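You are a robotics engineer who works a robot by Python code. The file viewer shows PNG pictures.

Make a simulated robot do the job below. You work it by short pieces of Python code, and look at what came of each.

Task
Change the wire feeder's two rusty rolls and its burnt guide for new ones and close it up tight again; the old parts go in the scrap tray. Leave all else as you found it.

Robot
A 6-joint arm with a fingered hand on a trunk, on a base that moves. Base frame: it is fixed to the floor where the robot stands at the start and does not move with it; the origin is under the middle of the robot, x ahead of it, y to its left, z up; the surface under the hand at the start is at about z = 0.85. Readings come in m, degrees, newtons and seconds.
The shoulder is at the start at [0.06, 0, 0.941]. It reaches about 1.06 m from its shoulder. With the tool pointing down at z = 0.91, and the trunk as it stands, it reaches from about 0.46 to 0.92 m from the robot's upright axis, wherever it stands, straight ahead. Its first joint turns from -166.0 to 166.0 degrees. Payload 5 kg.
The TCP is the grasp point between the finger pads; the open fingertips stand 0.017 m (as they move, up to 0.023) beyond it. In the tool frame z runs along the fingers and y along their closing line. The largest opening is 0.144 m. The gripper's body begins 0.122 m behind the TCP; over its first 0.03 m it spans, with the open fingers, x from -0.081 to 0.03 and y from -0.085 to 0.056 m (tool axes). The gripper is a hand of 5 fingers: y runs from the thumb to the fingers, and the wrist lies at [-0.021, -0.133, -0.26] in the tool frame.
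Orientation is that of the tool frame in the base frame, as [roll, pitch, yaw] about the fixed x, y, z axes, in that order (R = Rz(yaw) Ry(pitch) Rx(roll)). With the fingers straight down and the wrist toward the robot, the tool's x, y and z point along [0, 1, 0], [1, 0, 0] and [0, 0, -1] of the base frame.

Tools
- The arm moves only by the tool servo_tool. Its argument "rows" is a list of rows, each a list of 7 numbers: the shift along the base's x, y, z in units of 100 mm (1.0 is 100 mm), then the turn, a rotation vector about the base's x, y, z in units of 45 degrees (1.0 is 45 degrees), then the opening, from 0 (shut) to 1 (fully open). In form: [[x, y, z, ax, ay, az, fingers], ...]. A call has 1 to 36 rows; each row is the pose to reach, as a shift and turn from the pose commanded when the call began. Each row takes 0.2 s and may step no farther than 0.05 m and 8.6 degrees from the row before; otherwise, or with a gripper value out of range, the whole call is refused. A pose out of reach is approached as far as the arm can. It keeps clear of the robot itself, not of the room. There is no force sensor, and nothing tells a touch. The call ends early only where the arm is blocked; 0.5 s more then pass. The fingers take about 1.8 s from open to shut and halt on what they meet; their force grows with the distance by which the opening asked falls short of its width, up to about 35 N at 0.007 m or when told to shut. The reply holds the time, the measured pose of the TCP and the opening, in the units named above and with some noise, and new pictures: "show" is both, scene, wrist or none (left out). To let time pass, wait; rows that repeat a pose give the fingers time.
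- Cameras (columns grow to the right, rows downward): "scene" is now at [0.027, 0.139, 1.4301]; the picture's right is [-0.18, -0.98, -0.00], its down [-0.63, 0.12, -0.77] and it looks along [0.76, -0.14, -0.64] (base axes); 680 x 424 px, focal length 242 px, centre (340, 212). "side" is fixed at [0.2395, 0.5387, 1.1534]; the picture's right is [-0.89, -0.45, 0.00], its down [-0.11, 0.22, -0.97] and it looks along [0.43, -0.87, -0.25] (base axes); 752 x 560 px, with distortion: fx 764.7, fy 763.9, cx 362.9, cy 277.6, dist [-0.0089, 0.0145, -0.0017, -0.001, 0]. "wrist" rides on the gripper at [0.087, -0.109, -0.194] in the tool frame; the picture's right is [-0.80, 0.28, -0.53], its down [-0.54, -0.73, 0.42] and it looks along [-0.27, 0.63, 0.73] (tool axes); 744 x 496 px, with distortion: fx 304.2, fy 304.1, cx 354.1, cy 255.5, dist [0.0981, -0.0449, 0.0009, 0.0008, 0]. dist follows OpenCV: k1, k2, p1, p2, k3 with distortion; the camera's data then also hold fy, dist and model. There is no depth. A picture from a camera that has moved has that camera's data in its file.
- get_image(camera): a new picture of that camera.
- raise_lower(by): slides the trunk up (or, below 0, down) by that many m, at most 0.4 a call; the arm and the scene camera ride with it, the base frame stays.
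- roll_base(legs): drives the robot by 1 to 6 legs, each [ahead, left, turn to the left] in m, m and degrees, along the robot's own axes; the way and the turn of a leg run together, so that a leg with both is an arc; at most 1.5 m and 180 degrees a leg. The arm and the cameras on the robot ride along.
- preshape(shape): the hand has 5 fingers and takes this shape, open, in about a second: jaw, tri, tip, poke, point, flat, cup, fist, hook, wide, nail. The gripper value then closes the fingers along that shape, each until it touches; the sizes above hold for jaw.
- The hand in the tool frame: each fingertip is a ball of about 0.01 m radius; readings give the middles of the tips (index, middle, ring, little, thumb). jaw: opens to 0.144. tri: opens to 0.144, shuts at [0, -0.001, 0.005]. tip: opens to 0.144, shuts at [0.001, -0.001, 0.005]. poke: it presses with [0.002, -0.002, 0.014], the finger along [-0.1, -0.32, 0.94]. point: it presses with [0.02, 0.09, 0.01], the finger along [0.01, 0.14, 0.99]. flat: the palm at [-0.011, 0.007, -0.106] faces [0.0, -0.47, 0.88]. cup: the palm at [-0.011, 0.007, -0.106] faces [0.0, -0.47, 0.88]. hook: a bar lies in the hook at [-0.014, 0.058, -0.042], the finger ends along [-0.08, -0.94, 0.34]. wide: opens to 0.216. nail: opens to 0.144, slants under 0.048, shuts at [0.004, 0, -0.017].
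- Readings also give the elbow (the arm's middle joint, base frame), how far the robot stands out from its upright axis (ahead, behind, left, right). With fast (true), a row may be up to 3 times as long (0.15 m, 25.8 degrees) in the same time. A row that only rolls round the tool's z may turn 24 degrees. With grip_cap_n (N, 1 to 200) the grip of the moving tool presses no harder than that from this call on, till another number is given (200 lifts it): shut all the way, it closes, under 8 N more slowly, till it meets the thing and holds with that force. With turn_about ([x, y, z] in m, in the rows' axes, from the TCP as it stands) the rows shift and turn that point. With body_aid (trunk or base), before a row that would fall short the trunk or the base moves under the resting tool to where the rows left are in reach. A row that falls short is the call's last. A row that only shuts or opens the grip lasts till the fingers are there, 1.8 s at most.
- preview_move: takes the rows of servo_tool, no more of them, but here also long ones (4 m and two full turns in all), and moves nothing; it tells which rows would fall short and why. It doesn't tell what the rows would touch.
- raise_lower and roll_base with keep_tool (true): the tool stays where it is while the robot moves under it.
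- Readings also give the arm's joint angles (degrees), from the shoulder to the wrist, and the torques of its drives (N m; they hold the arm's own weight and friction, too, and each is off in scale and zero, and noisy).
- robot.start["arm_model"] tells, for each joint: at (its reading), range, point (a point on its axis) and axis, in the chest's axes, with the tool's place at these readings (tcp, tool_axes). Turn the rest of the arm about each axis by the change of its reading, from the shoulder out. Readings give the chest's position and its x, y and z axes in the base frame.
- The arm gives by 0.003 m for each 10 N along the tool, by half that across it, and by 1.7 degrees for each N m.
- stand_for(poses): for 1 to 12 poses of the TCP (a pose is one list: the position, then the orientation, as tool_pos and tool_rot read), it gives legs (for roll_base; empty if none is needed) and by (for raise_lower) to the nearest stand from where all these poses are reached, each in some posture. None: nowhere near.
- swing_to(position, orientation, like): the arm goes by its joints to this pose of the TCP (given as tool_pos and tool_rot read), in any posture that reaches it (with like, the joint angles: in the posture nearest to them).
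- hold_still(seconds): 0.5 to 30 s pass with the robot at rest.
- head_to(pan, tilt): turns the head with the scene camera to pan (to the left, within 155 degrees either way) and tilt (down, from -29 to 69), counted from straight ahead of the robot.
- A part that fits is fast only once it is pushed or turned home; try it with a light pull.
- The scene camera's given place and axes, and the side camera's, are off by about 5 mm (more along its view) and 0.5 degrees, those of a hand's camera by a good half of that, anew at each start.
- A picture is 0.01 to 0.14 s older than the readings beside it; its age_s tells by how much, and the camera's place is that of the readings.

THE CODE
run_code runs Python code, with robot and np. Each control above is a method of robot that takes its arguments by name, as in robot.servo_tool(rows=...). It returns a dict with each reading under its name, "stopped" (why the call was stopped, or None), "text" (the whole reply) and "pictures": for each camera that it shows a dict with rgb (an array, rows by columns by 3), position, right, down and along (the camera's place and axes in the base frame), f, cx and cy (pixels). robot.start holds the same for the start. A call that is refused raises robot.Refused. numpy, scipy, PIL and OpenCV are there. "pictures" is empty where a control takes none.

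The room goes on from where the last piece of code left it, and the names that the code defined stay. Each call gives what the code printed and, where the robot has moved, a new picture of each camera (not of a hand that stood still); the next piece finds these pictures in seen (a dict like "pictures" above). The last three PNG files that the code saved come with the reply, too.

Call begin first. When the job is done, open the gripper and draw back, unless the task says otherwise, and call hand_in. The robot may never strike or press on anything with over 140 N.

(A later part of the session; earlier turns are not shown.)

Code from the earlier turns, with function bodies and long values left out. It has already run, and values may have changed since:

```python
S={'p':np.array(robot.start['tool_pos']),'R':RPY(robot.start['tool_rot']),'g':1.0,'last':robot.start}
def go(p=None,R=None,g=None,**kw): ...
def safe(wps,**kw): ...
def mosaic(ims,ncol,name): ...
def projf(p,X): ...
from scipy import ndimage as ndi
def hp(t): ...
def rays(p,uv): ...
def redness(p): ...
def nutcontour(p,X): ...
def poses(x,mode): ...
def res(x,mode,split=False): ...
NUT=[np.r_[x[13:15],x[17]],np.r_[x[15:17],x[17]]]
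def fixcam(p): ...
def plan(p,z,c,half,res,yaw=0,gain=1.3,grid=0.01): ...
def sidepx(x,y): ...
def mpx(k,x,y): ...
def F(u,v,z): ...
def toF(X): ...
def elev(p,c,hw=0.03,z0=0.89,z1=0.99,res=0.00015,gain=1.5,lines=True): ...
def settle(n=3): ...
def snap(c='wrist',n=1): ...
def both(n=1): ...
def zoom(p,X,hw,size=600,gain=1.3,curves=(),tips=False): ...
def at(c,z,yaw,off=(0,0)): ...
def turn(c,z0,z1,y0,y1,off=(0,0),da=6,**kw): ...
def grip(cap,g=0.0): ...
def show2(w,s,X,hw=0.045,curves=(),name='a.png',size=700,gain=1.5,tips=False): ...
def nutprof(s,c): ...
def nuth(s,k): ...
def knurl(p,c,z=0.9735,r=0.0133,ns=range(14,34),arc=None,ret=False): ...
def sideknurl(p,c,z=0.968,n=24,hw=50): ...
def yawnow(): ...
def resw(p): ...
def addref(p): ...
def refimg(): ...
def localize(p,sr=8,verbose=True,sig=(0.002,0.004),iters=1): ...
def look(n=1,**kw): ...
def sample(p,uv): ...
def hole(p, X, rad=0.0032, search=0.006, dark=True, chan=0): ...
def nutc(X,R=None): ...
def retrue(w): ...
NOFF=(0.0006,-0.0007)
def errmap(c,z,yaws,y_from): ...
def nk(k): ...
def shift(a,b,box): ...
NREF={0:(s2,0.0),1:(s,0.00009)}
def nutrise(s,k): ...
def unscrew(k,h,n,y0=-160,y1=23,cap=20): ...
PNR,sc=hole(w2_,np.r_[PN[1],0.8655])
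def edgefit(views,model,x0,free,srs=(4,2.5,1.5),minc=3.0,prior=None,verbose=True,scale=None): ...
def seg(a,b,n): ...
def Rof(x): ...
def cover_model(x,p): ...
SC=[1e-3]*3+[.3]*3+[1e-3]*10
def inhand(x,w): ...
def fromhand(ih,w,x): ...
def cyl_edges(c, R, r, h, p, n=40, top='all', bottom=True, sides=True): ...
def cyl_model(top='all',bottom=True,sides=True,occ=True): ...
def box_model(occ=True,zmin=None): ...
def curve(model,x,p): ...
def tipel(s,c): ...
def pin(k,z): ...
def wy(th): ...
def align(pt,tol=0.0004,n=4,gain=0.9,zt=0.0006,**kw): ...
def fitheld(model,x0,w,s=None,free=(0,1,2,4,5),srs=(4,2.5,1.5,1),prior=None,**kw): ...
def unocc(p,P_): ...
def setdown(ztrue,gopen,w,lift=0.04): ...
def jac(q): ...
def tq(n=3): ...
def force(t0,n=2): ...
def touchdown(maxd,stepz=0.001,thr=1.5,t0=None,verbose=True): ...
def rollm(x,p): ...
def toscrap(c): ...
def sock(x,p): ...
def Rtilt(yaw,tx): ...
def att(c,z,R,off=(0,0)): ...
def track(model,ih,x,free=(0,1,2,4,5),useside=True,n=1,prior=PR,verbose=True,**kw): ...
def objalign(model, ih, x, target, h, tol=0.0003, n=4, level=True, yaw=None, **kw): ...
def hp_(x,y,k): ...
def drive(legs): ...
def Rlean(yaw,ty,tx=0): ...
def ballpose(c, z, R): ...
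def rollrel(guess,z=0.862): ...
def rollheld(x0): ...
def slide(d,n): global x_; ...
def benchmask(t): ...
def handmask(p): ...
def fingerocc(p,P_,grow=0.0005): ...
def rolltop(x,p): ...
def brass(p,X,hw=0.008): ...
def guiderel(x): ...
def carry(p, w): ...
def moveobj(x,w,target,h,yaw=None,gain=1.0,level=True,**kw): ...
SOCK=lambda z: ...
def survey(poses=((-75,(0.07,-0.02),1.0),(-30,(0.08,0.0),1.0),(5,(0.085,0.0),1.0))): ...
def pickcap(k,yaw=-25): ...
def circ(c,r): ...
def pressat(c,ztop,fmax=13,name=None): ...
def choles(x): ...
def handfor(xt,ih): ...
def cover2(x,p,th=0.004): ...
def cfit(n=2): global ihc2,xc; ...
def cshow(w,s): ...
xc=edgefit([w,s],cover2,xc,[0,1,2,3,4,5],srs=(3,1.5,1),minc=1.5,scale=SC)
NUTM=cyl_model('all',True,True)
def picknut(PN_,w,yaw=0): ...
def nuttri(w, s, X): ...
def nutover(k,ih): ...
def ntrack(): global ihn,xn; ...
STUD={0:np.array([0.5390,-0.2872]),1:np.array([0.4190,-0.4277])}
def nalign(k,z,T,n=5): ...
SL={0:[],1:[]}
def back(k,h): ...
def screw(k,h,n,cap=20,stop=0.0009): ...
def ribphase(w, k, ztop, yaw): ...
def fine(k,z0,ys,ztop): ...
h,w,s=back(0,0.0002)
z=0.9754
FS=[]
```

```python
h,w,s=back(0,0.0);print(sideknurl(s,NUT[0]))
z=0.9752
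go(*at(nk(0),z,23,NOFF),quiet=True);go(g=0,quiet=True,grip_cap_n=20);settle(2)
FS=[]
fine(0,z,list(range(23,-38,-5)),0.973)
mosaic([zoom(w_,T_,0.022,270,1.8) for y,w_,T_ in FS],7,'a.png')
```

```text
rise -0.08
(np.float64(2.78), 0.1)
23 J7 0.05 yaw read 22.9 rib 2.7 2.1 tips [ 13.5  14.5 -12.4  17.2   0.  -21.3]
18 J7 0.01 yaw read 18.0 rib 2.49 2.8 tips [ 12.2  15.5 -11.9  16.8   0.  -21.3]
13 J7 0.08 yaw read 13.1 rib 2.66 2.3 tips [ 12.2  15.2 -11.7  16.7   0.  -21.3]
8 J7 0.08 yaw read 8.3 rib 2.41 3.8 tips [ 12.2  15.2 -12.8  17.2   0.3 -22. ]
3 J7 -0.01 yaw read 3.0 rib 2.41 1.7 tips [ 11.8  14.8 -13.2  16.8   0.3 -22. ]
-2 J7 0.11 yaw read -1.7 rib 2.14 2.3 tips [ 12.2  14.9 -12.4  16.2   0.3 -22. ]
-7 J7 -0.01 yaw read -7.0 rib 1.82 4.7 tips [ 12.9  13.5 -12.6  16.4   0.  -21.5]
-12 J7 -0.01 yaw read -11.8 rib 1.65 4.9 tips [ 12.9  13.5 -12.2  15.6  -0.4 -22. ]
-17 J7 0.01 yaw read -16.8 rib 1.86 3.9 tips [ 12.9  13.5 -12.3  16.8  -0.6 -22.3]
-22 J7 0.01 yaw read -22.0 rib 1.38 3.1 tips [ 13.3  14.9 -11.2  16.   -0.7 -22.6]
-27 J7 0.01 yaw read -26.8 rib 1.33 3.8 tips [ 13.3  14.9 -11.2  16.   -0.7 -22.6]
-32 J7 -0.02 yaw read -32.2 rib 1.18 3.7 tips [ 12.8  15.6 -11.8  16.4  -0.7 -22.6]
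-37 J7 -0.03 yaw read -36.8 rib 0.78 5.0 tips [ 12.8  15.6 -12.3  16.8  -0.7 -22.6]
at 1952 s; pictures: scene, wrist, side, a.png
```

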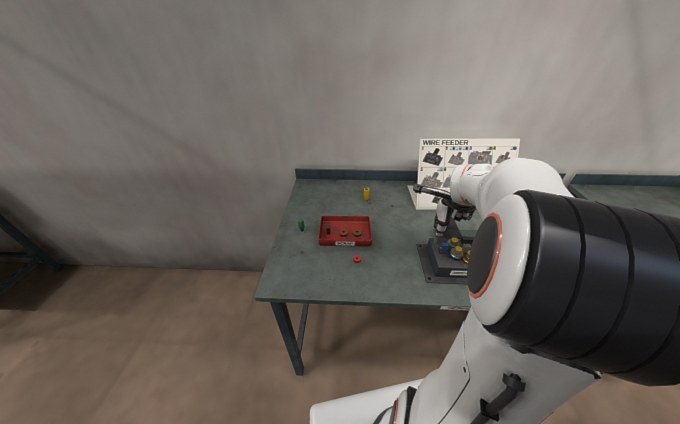

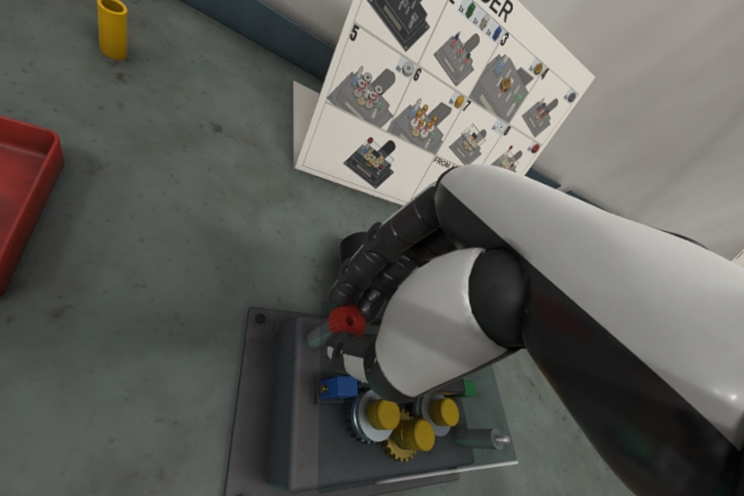

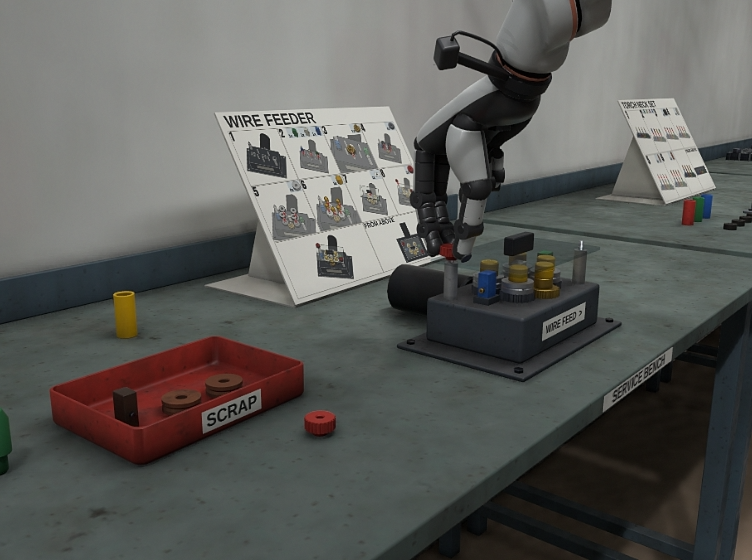

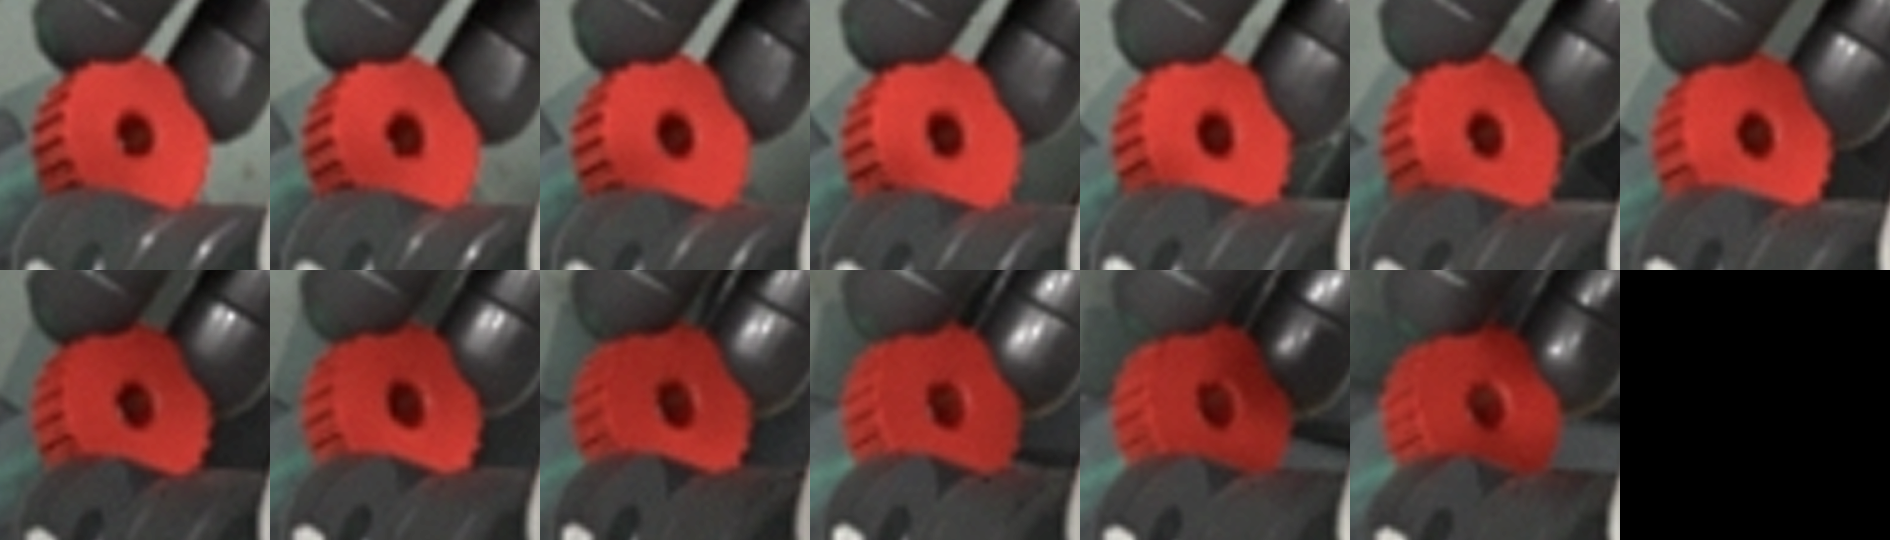

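```python
h,w,s=back(0,0.0);print(sideknurl(s,NUT[0]));sN=s
z=0.9752
go(*at(nk(0),z,23,NOFF),quiet=True);go(g=0,quiet=True,grip_cap_n=20);settle(2)
FS=[]
fine(0,z,list(range(23,-38,-5)),0.973)
mosaic([zoom(w_,T_,0.022,270,1.8) for y,w_,T_ in FS],7,'a.png')
mosaic([zoom(v,np.r_[NUT[0][:2],0.964],0.025,600,1.3) for v in (NREF[0][0],sN)],2,'b.png');print(NREF[0][1])
```

```text
rise -0.20
(np.float64(1.28), 3.9)
23 J7 0.12 yaw read 22.9 rib 2.36 5.3 tips [ 13.2  16.5 -12.4  16.1   0.1 -21.7]
18 J7 0.22 yaw read 18.2 rib 2.74 5.5 tips [ 11.8  15.5 -12.6  15.9  -0.6 -22.1]
13 J7 0.15 yaw read 13.1 rib 2.3 5.0 tips [ 13.1  16.3 -12.   15.5  -0.7 -22.1]
8 J7 0.14 yaw read 7.8 rib 2.82 5.4 tips [ 12.9  15.8 -11.9  15.9  -0.7 -22.1]
3 J7 0.21 yaw read 3.2 rib 2.01 6.4 tips [ 12.1  15.8 -12.5  15.6  -1.5 -22.1]
-2 J7 0.21 yaw read -2.1 rib 2.03 5.6 tips [ 12.9  16.  -13.5  14.8  -0.2 -21.6]
-7 J7 0.32 yaw read -7.1 rib 1.82 6.5 tips [ 13.   16.2 -11.9  15.6  -1.  -21.6]
-12 J7 0.35 yaw read -11.8 rib 1.65 8.2 tips [ 13.   16.2 -11.9  15.6  -1.6 -20.9]
-17 J7 0.37 yaw read -16.8 rib 1.46 7.6 tips [ 13.   16.2 -12.7  15.3  -1.3 -20.3]
-22 J7 0.39 yaw read -21.7 rib 1.26 6.6 tips [ 13.   16.2 -11.8  14.5   0.  -22.6]
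-27 J7 0.48 yaw read -26.8 rib 1.09 8.3 tips [ 13.   16.2 -11.8  14.5   0.  -22.6]
-32 J7 0.36 yaw read -31.7 rib 1.28 8.7 tips [ 13.   16.2 -11.8  14.5   0.1 -20.8]
-37 J7 0.41 yaw read -36.8 rib 0.74 10.2 tips [ 13.   16.2 -11.8  14.5   0.1 -20.8]
0.0
at 1986 s; pictures: scene, wrist, side, a.png, b.png
```

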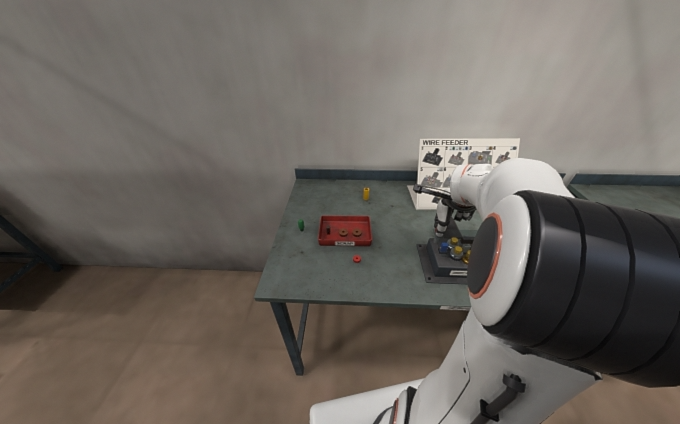

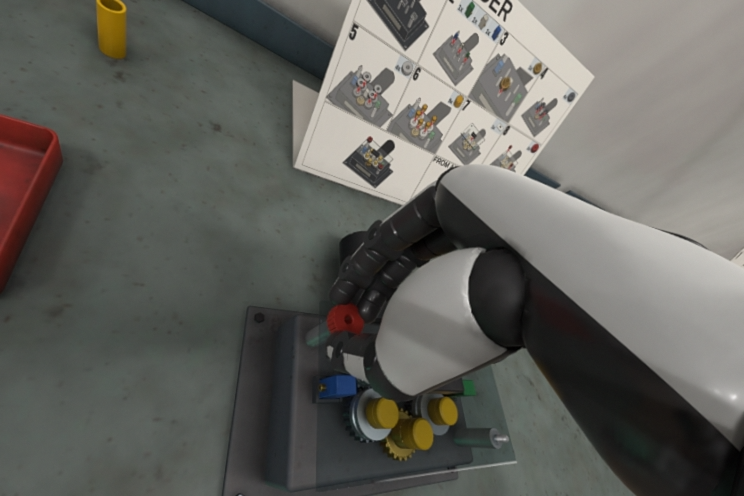

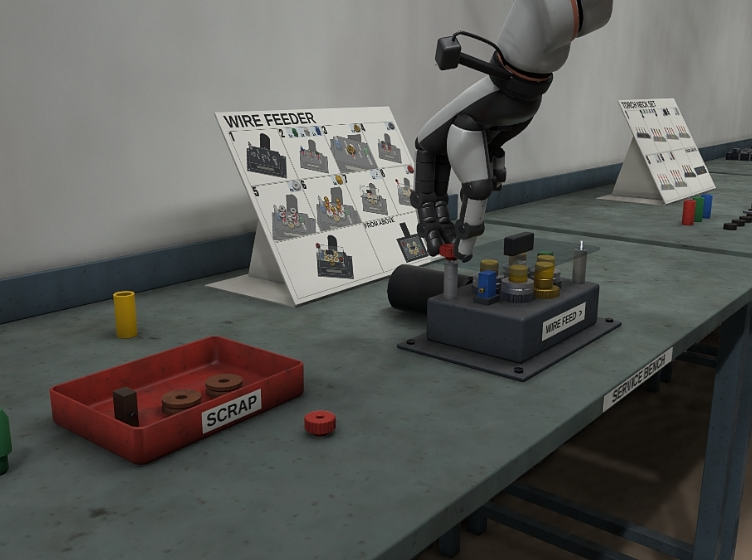

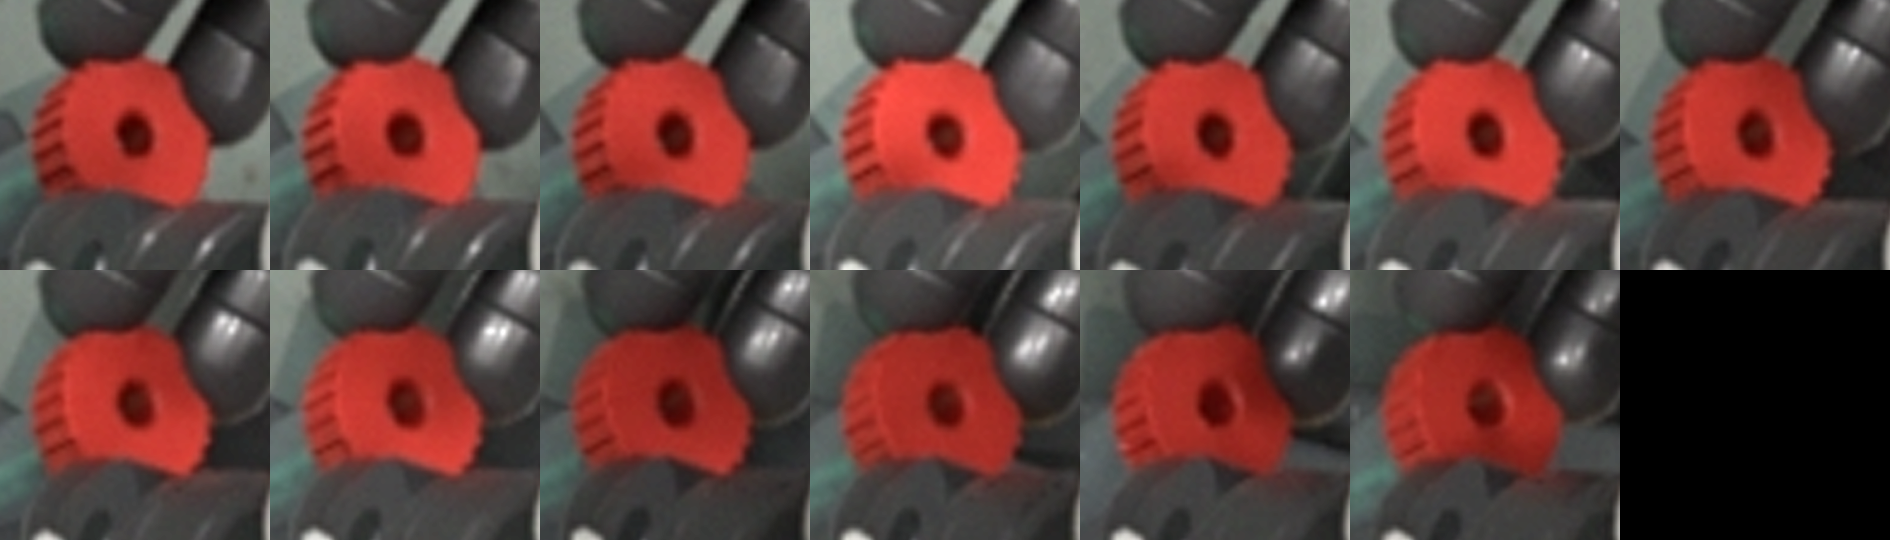

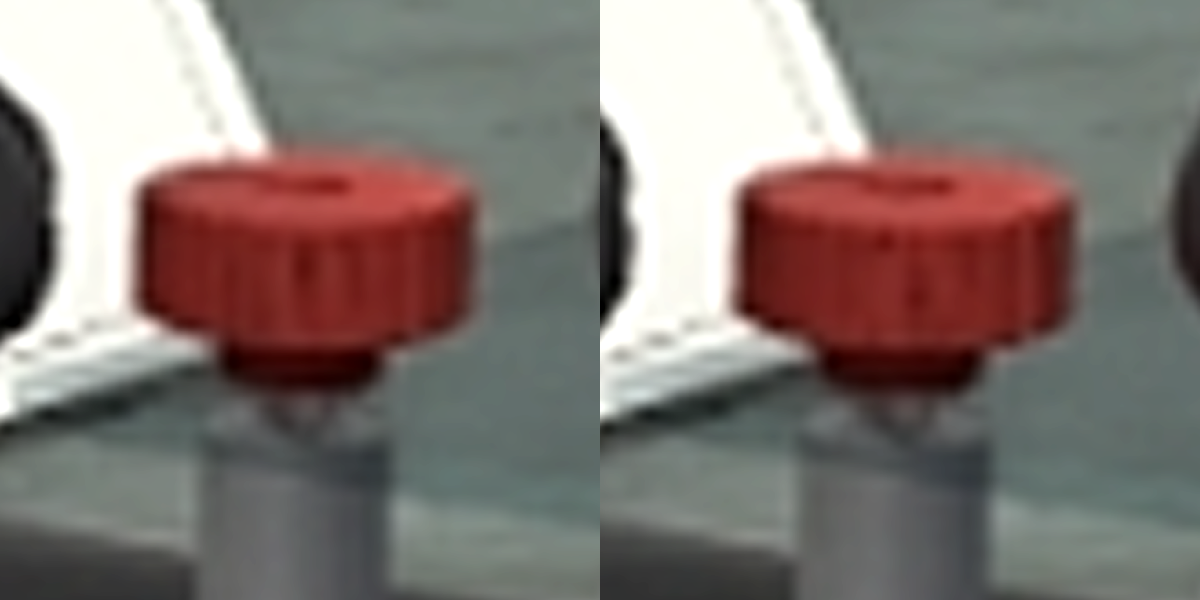

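```python
h,w,s=back(0,0.0);print(sideknurl(s,NUT[0]));sN=s
st=fixcam({**robot.start['pictures']['side'],'cam':'side'})
try:print('start picture',nutrise(st,0),nutrise(st,1))
except Exception as e:print(e)
z=0.9752
go(*at(nk(0),z,23,NOFF),quiet=True);go(g=0,quiet=True,grip_cap_n=20);settle(2)
FS=[]
fine(0,z,list(range(23,-14,-3)),0.973)
mosaic([zoom(w_,T_,0.022,270,1.8) for y,w_,T_ in FS],7,'a.png')
```

```text
rise -0.30
(np.float64(2.56), 11.8)
start picture -0.0001 0.000265
23 J7 0.12 yaw read 23.0 rib 2.82 11.9 tips [ 12.5  17.4 -12.4  17.7   0.1 -21.2]
20 J7 0.29 yaw read 20.1 rib 2.71 0.1 tips [ 12.4  16.2 -12.2  16.8  -1.2 -22. ]
17 J7 0.13 yaw read 17.2 rib 2.87 1.9 tips [ 11.7  16.5 -12.5  16.6  -0.6 -20.9]
14 J7 0.11 yaw read 14.4 rib 2.34 4.7 tips [ 11.7  16.5 -12.3  16.8  -0.6 -20.9]
11 J7 0.11 yaw read 11.3 rib 2.29 6.7 tips [ 11.7  16.5 -12.1  17.1  -1.3 -21. ]
8 J7 0.13 yaw read 8.6 rib 2.05 5.8 tips [ 11.7  16.5 -13.4  17.6  -0.6 -21. ]
5 J7 0.20 yaw read 5.3 rib 2.68 6.9 tips [ 11.7  16.5 -13.4  16.9  -0.6 -21. ]
2 J7 0.19 yaw read 2.3 rib 2.35 7.6 tips [ 11.7  16.5 -13.4  16.9  -0.6 -21. ]
-1 J7 0.26 yaw read -0.7 rib 2.25 6.7 tips [ 12.   16.  -13.4  16.9  -0.6 -21. ]
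-4 J7 0.23 yaw read -3.5 rib 2.42 7.0 tips [ 11.6  15.4 -13.   16.6  -0.4 -21.1]
-7 J7 0.22 yaw read -6.6 rib 1.85 8.9 tips [ 11.6  15.4 -13.   16.6  -0.4 -21.1]
-10 J7 0.23 yaw read -9.4 rib 2.09 10.4 tips [ 11.8  15.4 -12.   16.   -0.7 -21.7]
-13 J7 0.27 yaw read -12.7 rib 2.06 11.7 tips [ 11.8  15.4 -12.   16.   -0.7 -21.7]
at 2017 s; pictures: scene, wrist, side, a.png
```

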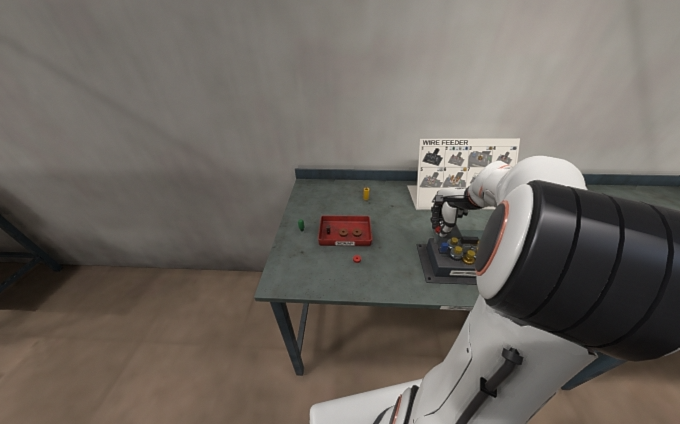

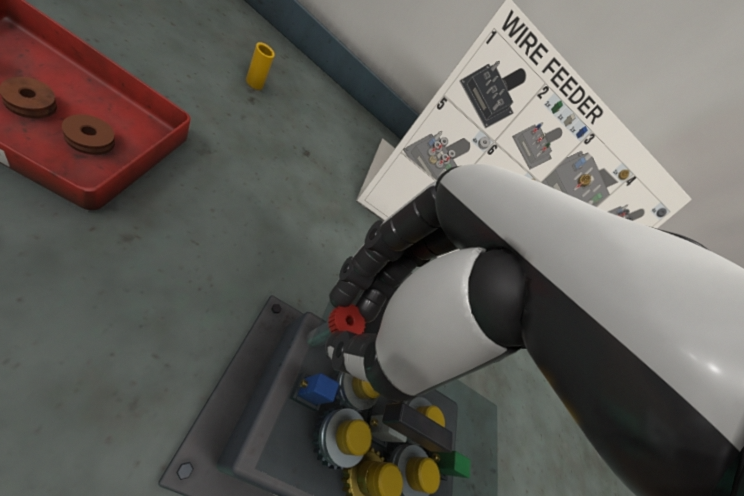

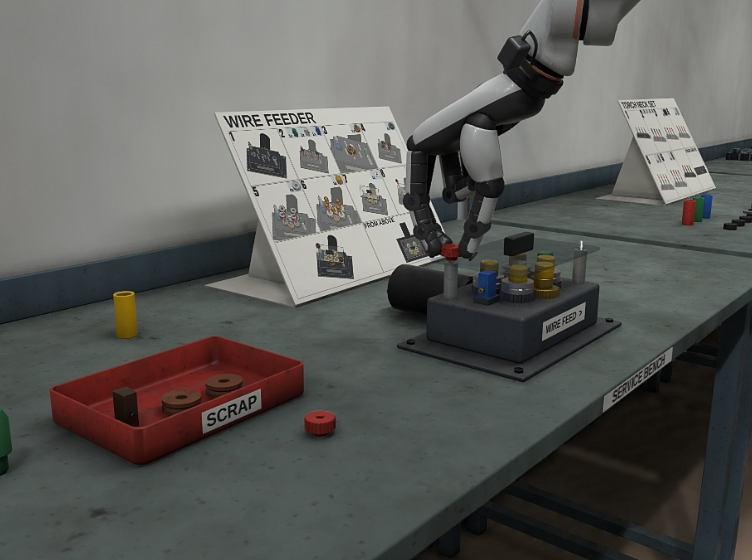

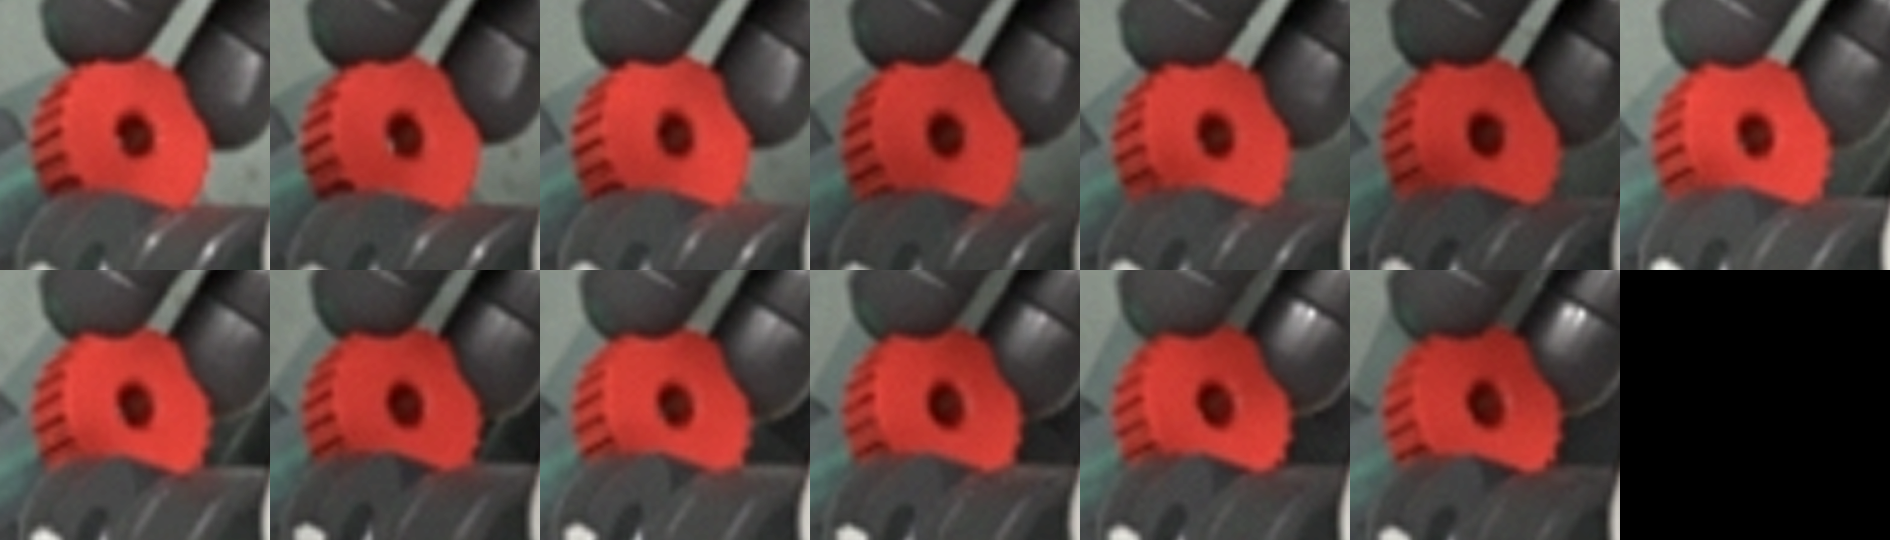

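```python
FS=[]
fine(0,z,list(range(-16,-41,-3)),0.973)
mosaic([zoom(w_,T_,0.022,270,1.8) for y,w_,T_ in FS],7,'a.png')
h,w,s=back(0,0.0);print(sideknurl(s,NUT[0]));sN=s
```

```text
-16 J7 0.35 yaw read -15.5 rib 1.67 10.6 tips [ 11.8  15.4 -13.4  17.2  -0.7 -21.7]
-19 J7 0.32 yaw read -18.9 rib 1.57 11.3 tips [ 11.8  15.4 -13.4  17.2  -0.7 -21.7]
-22 J7 0.41 yaw read -21.6 rib 1.49 11.4 tips [ 11.8  15.4 -13.4  17.2  -0.7 -21.7]
-25 J7 0.42 yaw read -24.8 rib 1.17 12.4 tips [ 11.8  15.4 -13.4  17.2  -0.7 -21.7]
-28 J7 0.45 yaw read -27.5 rib 1.5 12.1 tips [ 11.8  15.4 -13.4  17.2  -0.7 -21.7]
-31 J7 0.32 yaw read -30.8 rib 1.06 13.4 tips [ 11.8  15.4 -13.4  17.2  -0.7 -21.7]
-34 J7 0.18 yaw read -33.5 rib 1.02 13.5 tips [ 11.8  15.4 -13.4  17.2   0.2 -20.8]
-37 J7 0.07 yaw read -36.8 rib 1.06 1.8 tips [ 11.8  15.4 -13.4  17.2   2.8 -20.8]
-40 J7 0.07 yaw read -39.8 rib 0.64 5.4 tips [ 13.2  14.7 -13.5  17.3   1.5 -20.7]
rise -0.33
(np.float64(2.89), 0.4)
at 2037 s; pictures: scene, wrist, side, a.png
```

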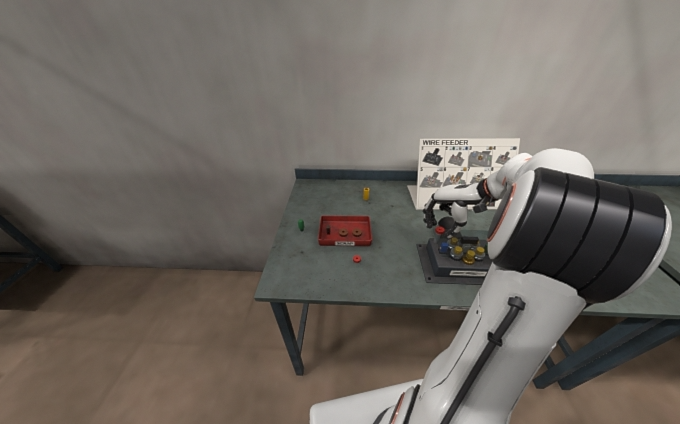

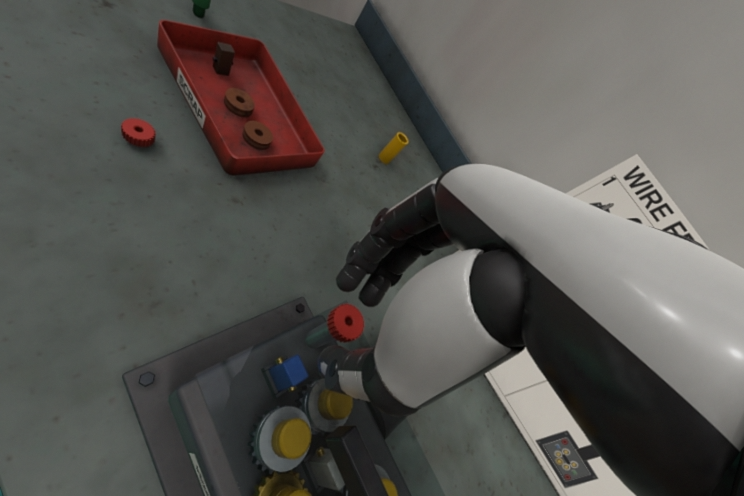

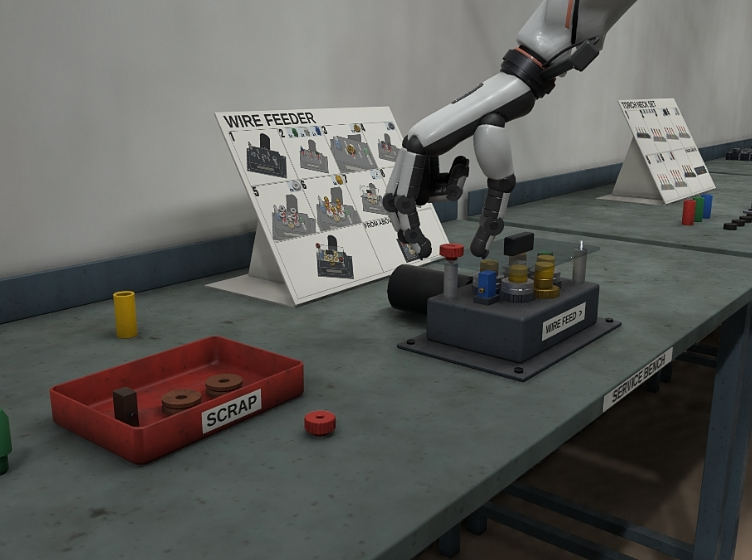

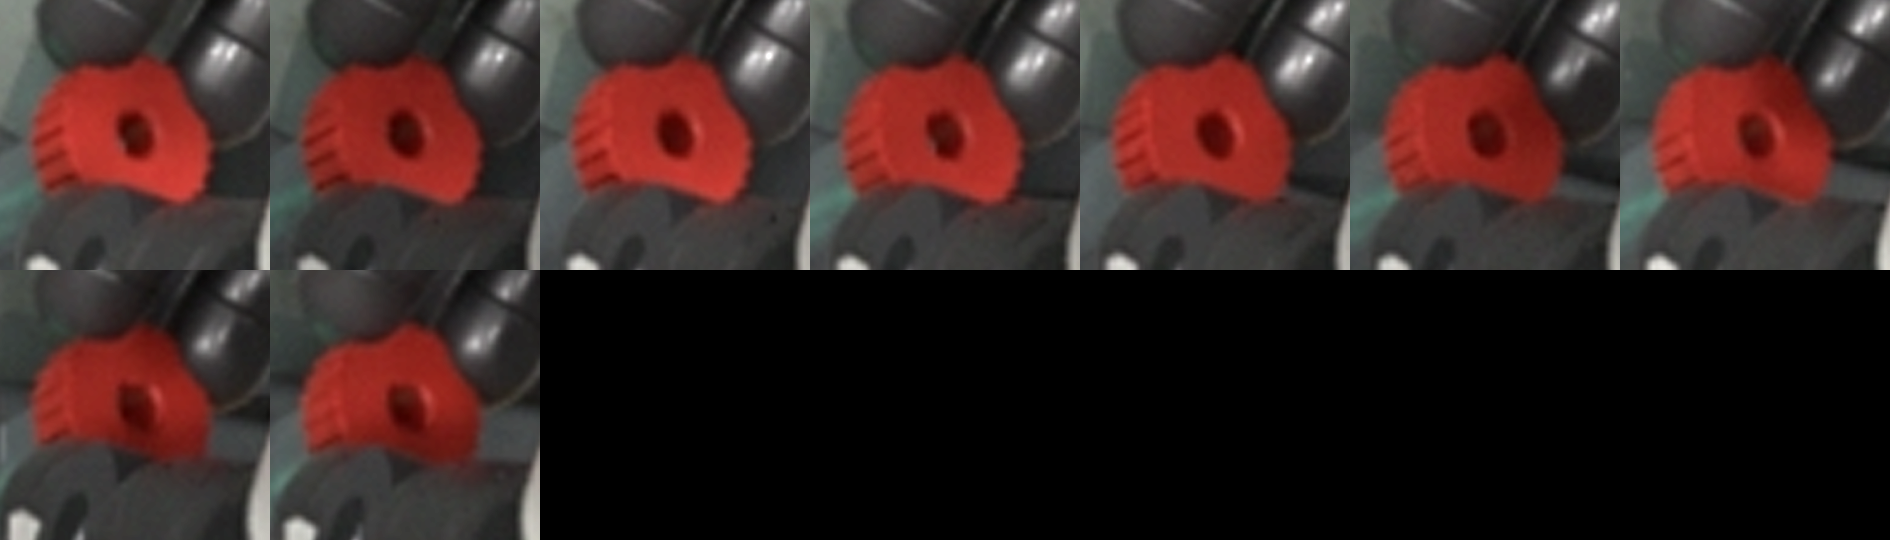

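```python
w,s=look(3)
x5=edgefit([w,s],cover2,xc,[0,1,2,3,4,5],srs=(3,1.5,1),minc=1.5,scale=SC);print(x5,xc)
mosaic([zoom(v,np.r_[NUT[0][:2],0.964],0.025,600,1.3) for v in (NREF[0][0],s,w)],3,'b.png')
mosaic([zoom(v,F(0,0,0.95),0.13,900,1.5) for v in (st,s)],2,'a.png')
print(nutrise(s,0),SL)
```

```text
loc n=337 res=0.08px true-read [-2.8 -0.5 -1.9] true-cmd [-0.2  0.6 -0.6] [ 0.04 -0.09 -0.08]
edgefit n=235 med=0.15px inl=0.91
[  0.479   -0.3574   0.9574 -13.7687  -0.0623  -0.1481   0.0983   0.0596] [  0.4791  -0.3573   0.9575 -13.962   -0.0592  -0.169    0.0983   0.0596]
-0.00032500000000000004 {0: [np.float64(4.3), np.float64(3.75), np.float64(3.28), np.float64(2.82), np.float64(2.33), np.float64(1.8), np.float64(1.25), np.float64(0.73), np.float64(0.28), np.float64(-0.08), np.float64(-0.2), np.float64(-0.3), np.float64(-0.33)], 1: []}
at 2037 s; pictures: scene, wrist, side, b.png, a.png
```

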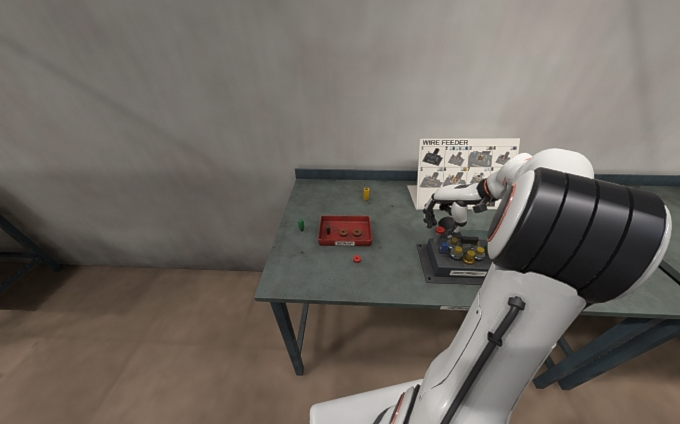

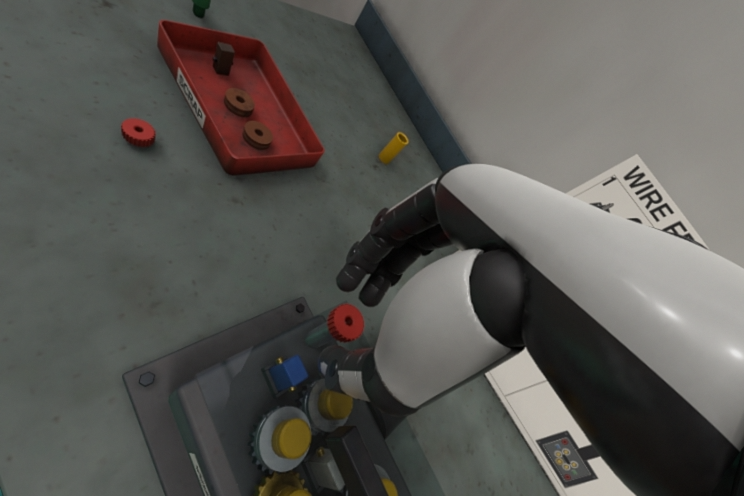

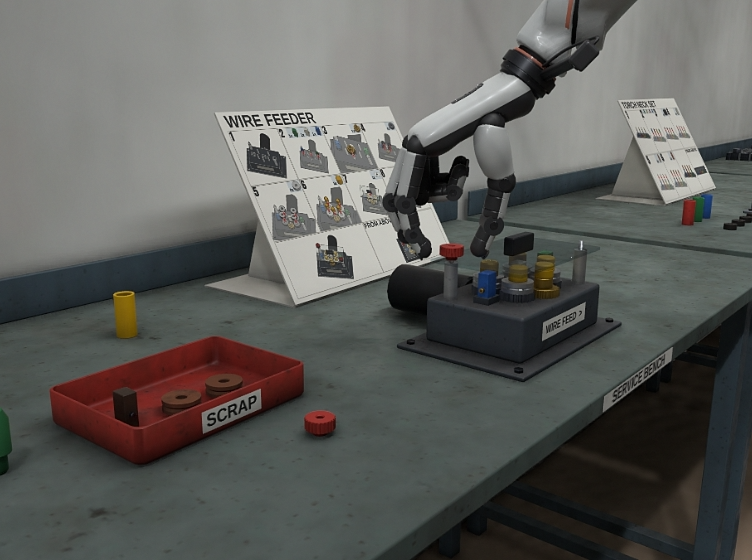

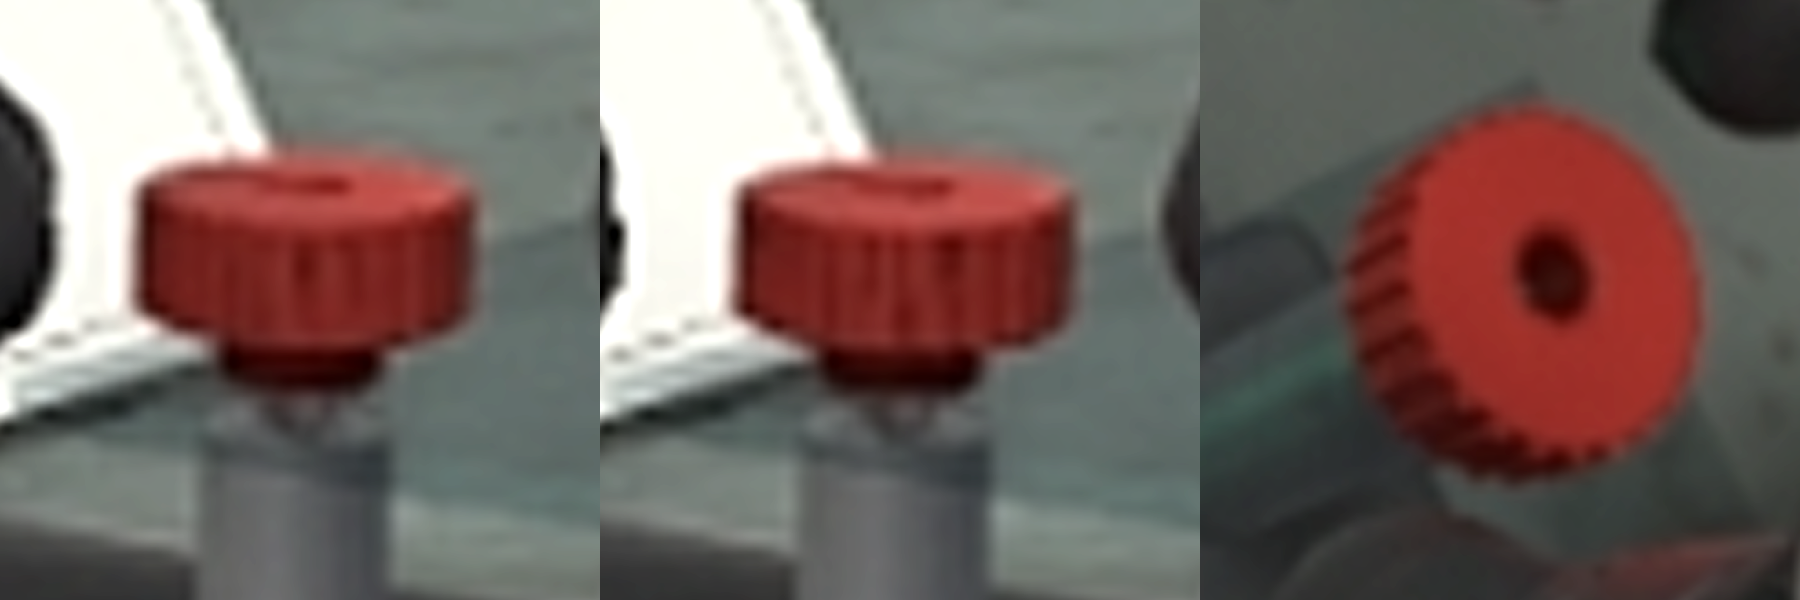

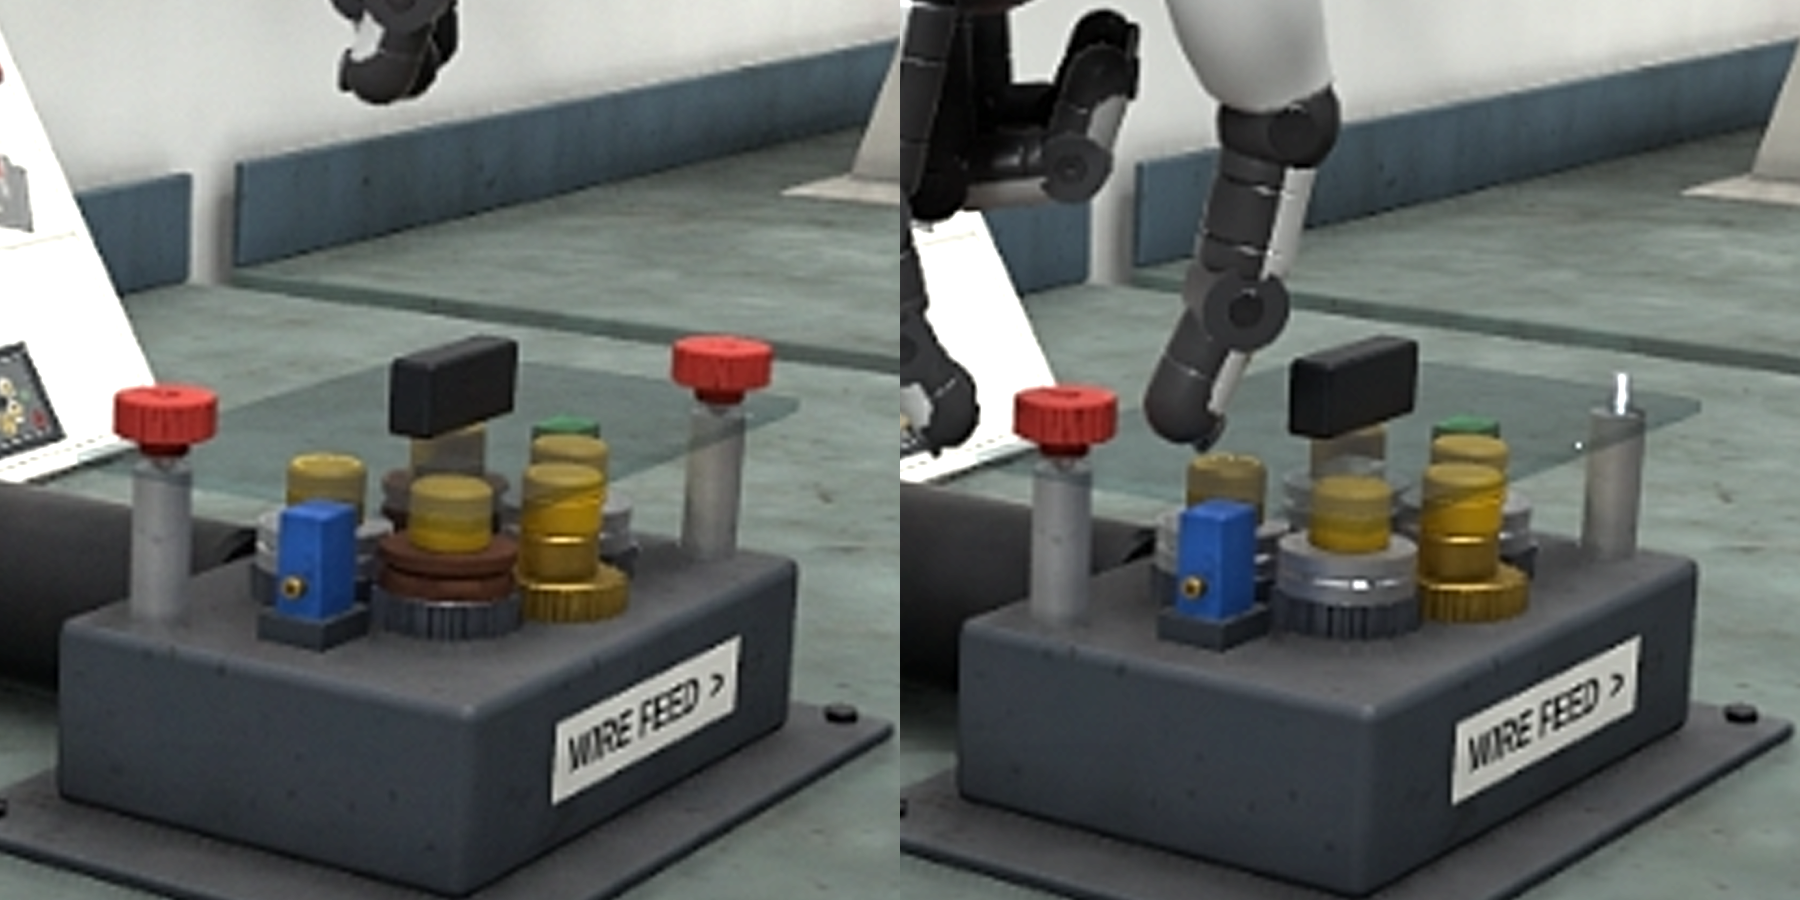

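```python
go(S['p']+[0,0,0.03],step=0.008,quiet=True)
p_,R_=at(PNR[:2],0.915,0,NOFF)
safe([(np.r_[S['p'][:2],1.04],None,0.28),(np.r_[p_[:2],1.04],R_,None),(p_,R_,None)],quiet=True)
w,s=look(2)
c_,q=hole(w,PNR);print(c_,q)
show2(w,s,PNR,0.07,nutc(PNR),tips=True,name='b.png')
w,s,xn,ihn=picknut(c_,w)
T=nuttri(w,s,xn[:3]);print(T,w['tR'].inv().apply(T-w['tp']))
show2(w,s,xn[:3],0.035,curve(NUTM,xn,s)+[circ(T,0.0032)])
```

```text
loc n=259 res=0.10px true-read [-2.7  1.4 -0.1] true-cmd [-2.2  2.8 -1.3] [ 0.16 -0.1  -0.05]
[ 0.5575 -0.0117  0.8655] 49.8596305847168
align err [-0.32  0.91 -0.77]
align err [ 0.09  0.4  -0.09]
[(1.0, [-0.1, -0.0, -0.1]), (2.0, [-0.4, -0.0, 0.3]), (3.0, [-1.5, 0.3, 1.2])]
loc n=224 res=0.10px true-read [-3.2  1.6 -0.4] true-cmd [-2.2  2.4  0.1] [ 0.09 -0.29  0.01]
[ 0.558  -0.0119  0.8686]
grip w 0.0171 tips [0.0119, 0.0197, 0.0061] [-0.0127, 0.017, 0.0044] [0.0002, -0.0186, 0.0045]
loc n=249 res=0.10px true-read [-2.5  2.2 -0.8] true-cmd [-2.5  2.3 -0.7] [ 0.17 -0.12 -0.05]
edgefit n=73 med=0.23px inl=0.90
[ 0.5605 -0.0114  0.8745  0.     -0.8163  2.667   0.0137  0.0105] [0.0006 0.0028 0.0014]
[ 0.5601 -0.0108  0.8744] [0.0012 0.0024 0.0014]
at 2056 s; pictures: scene, wrist, side, b.png, a.png
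```

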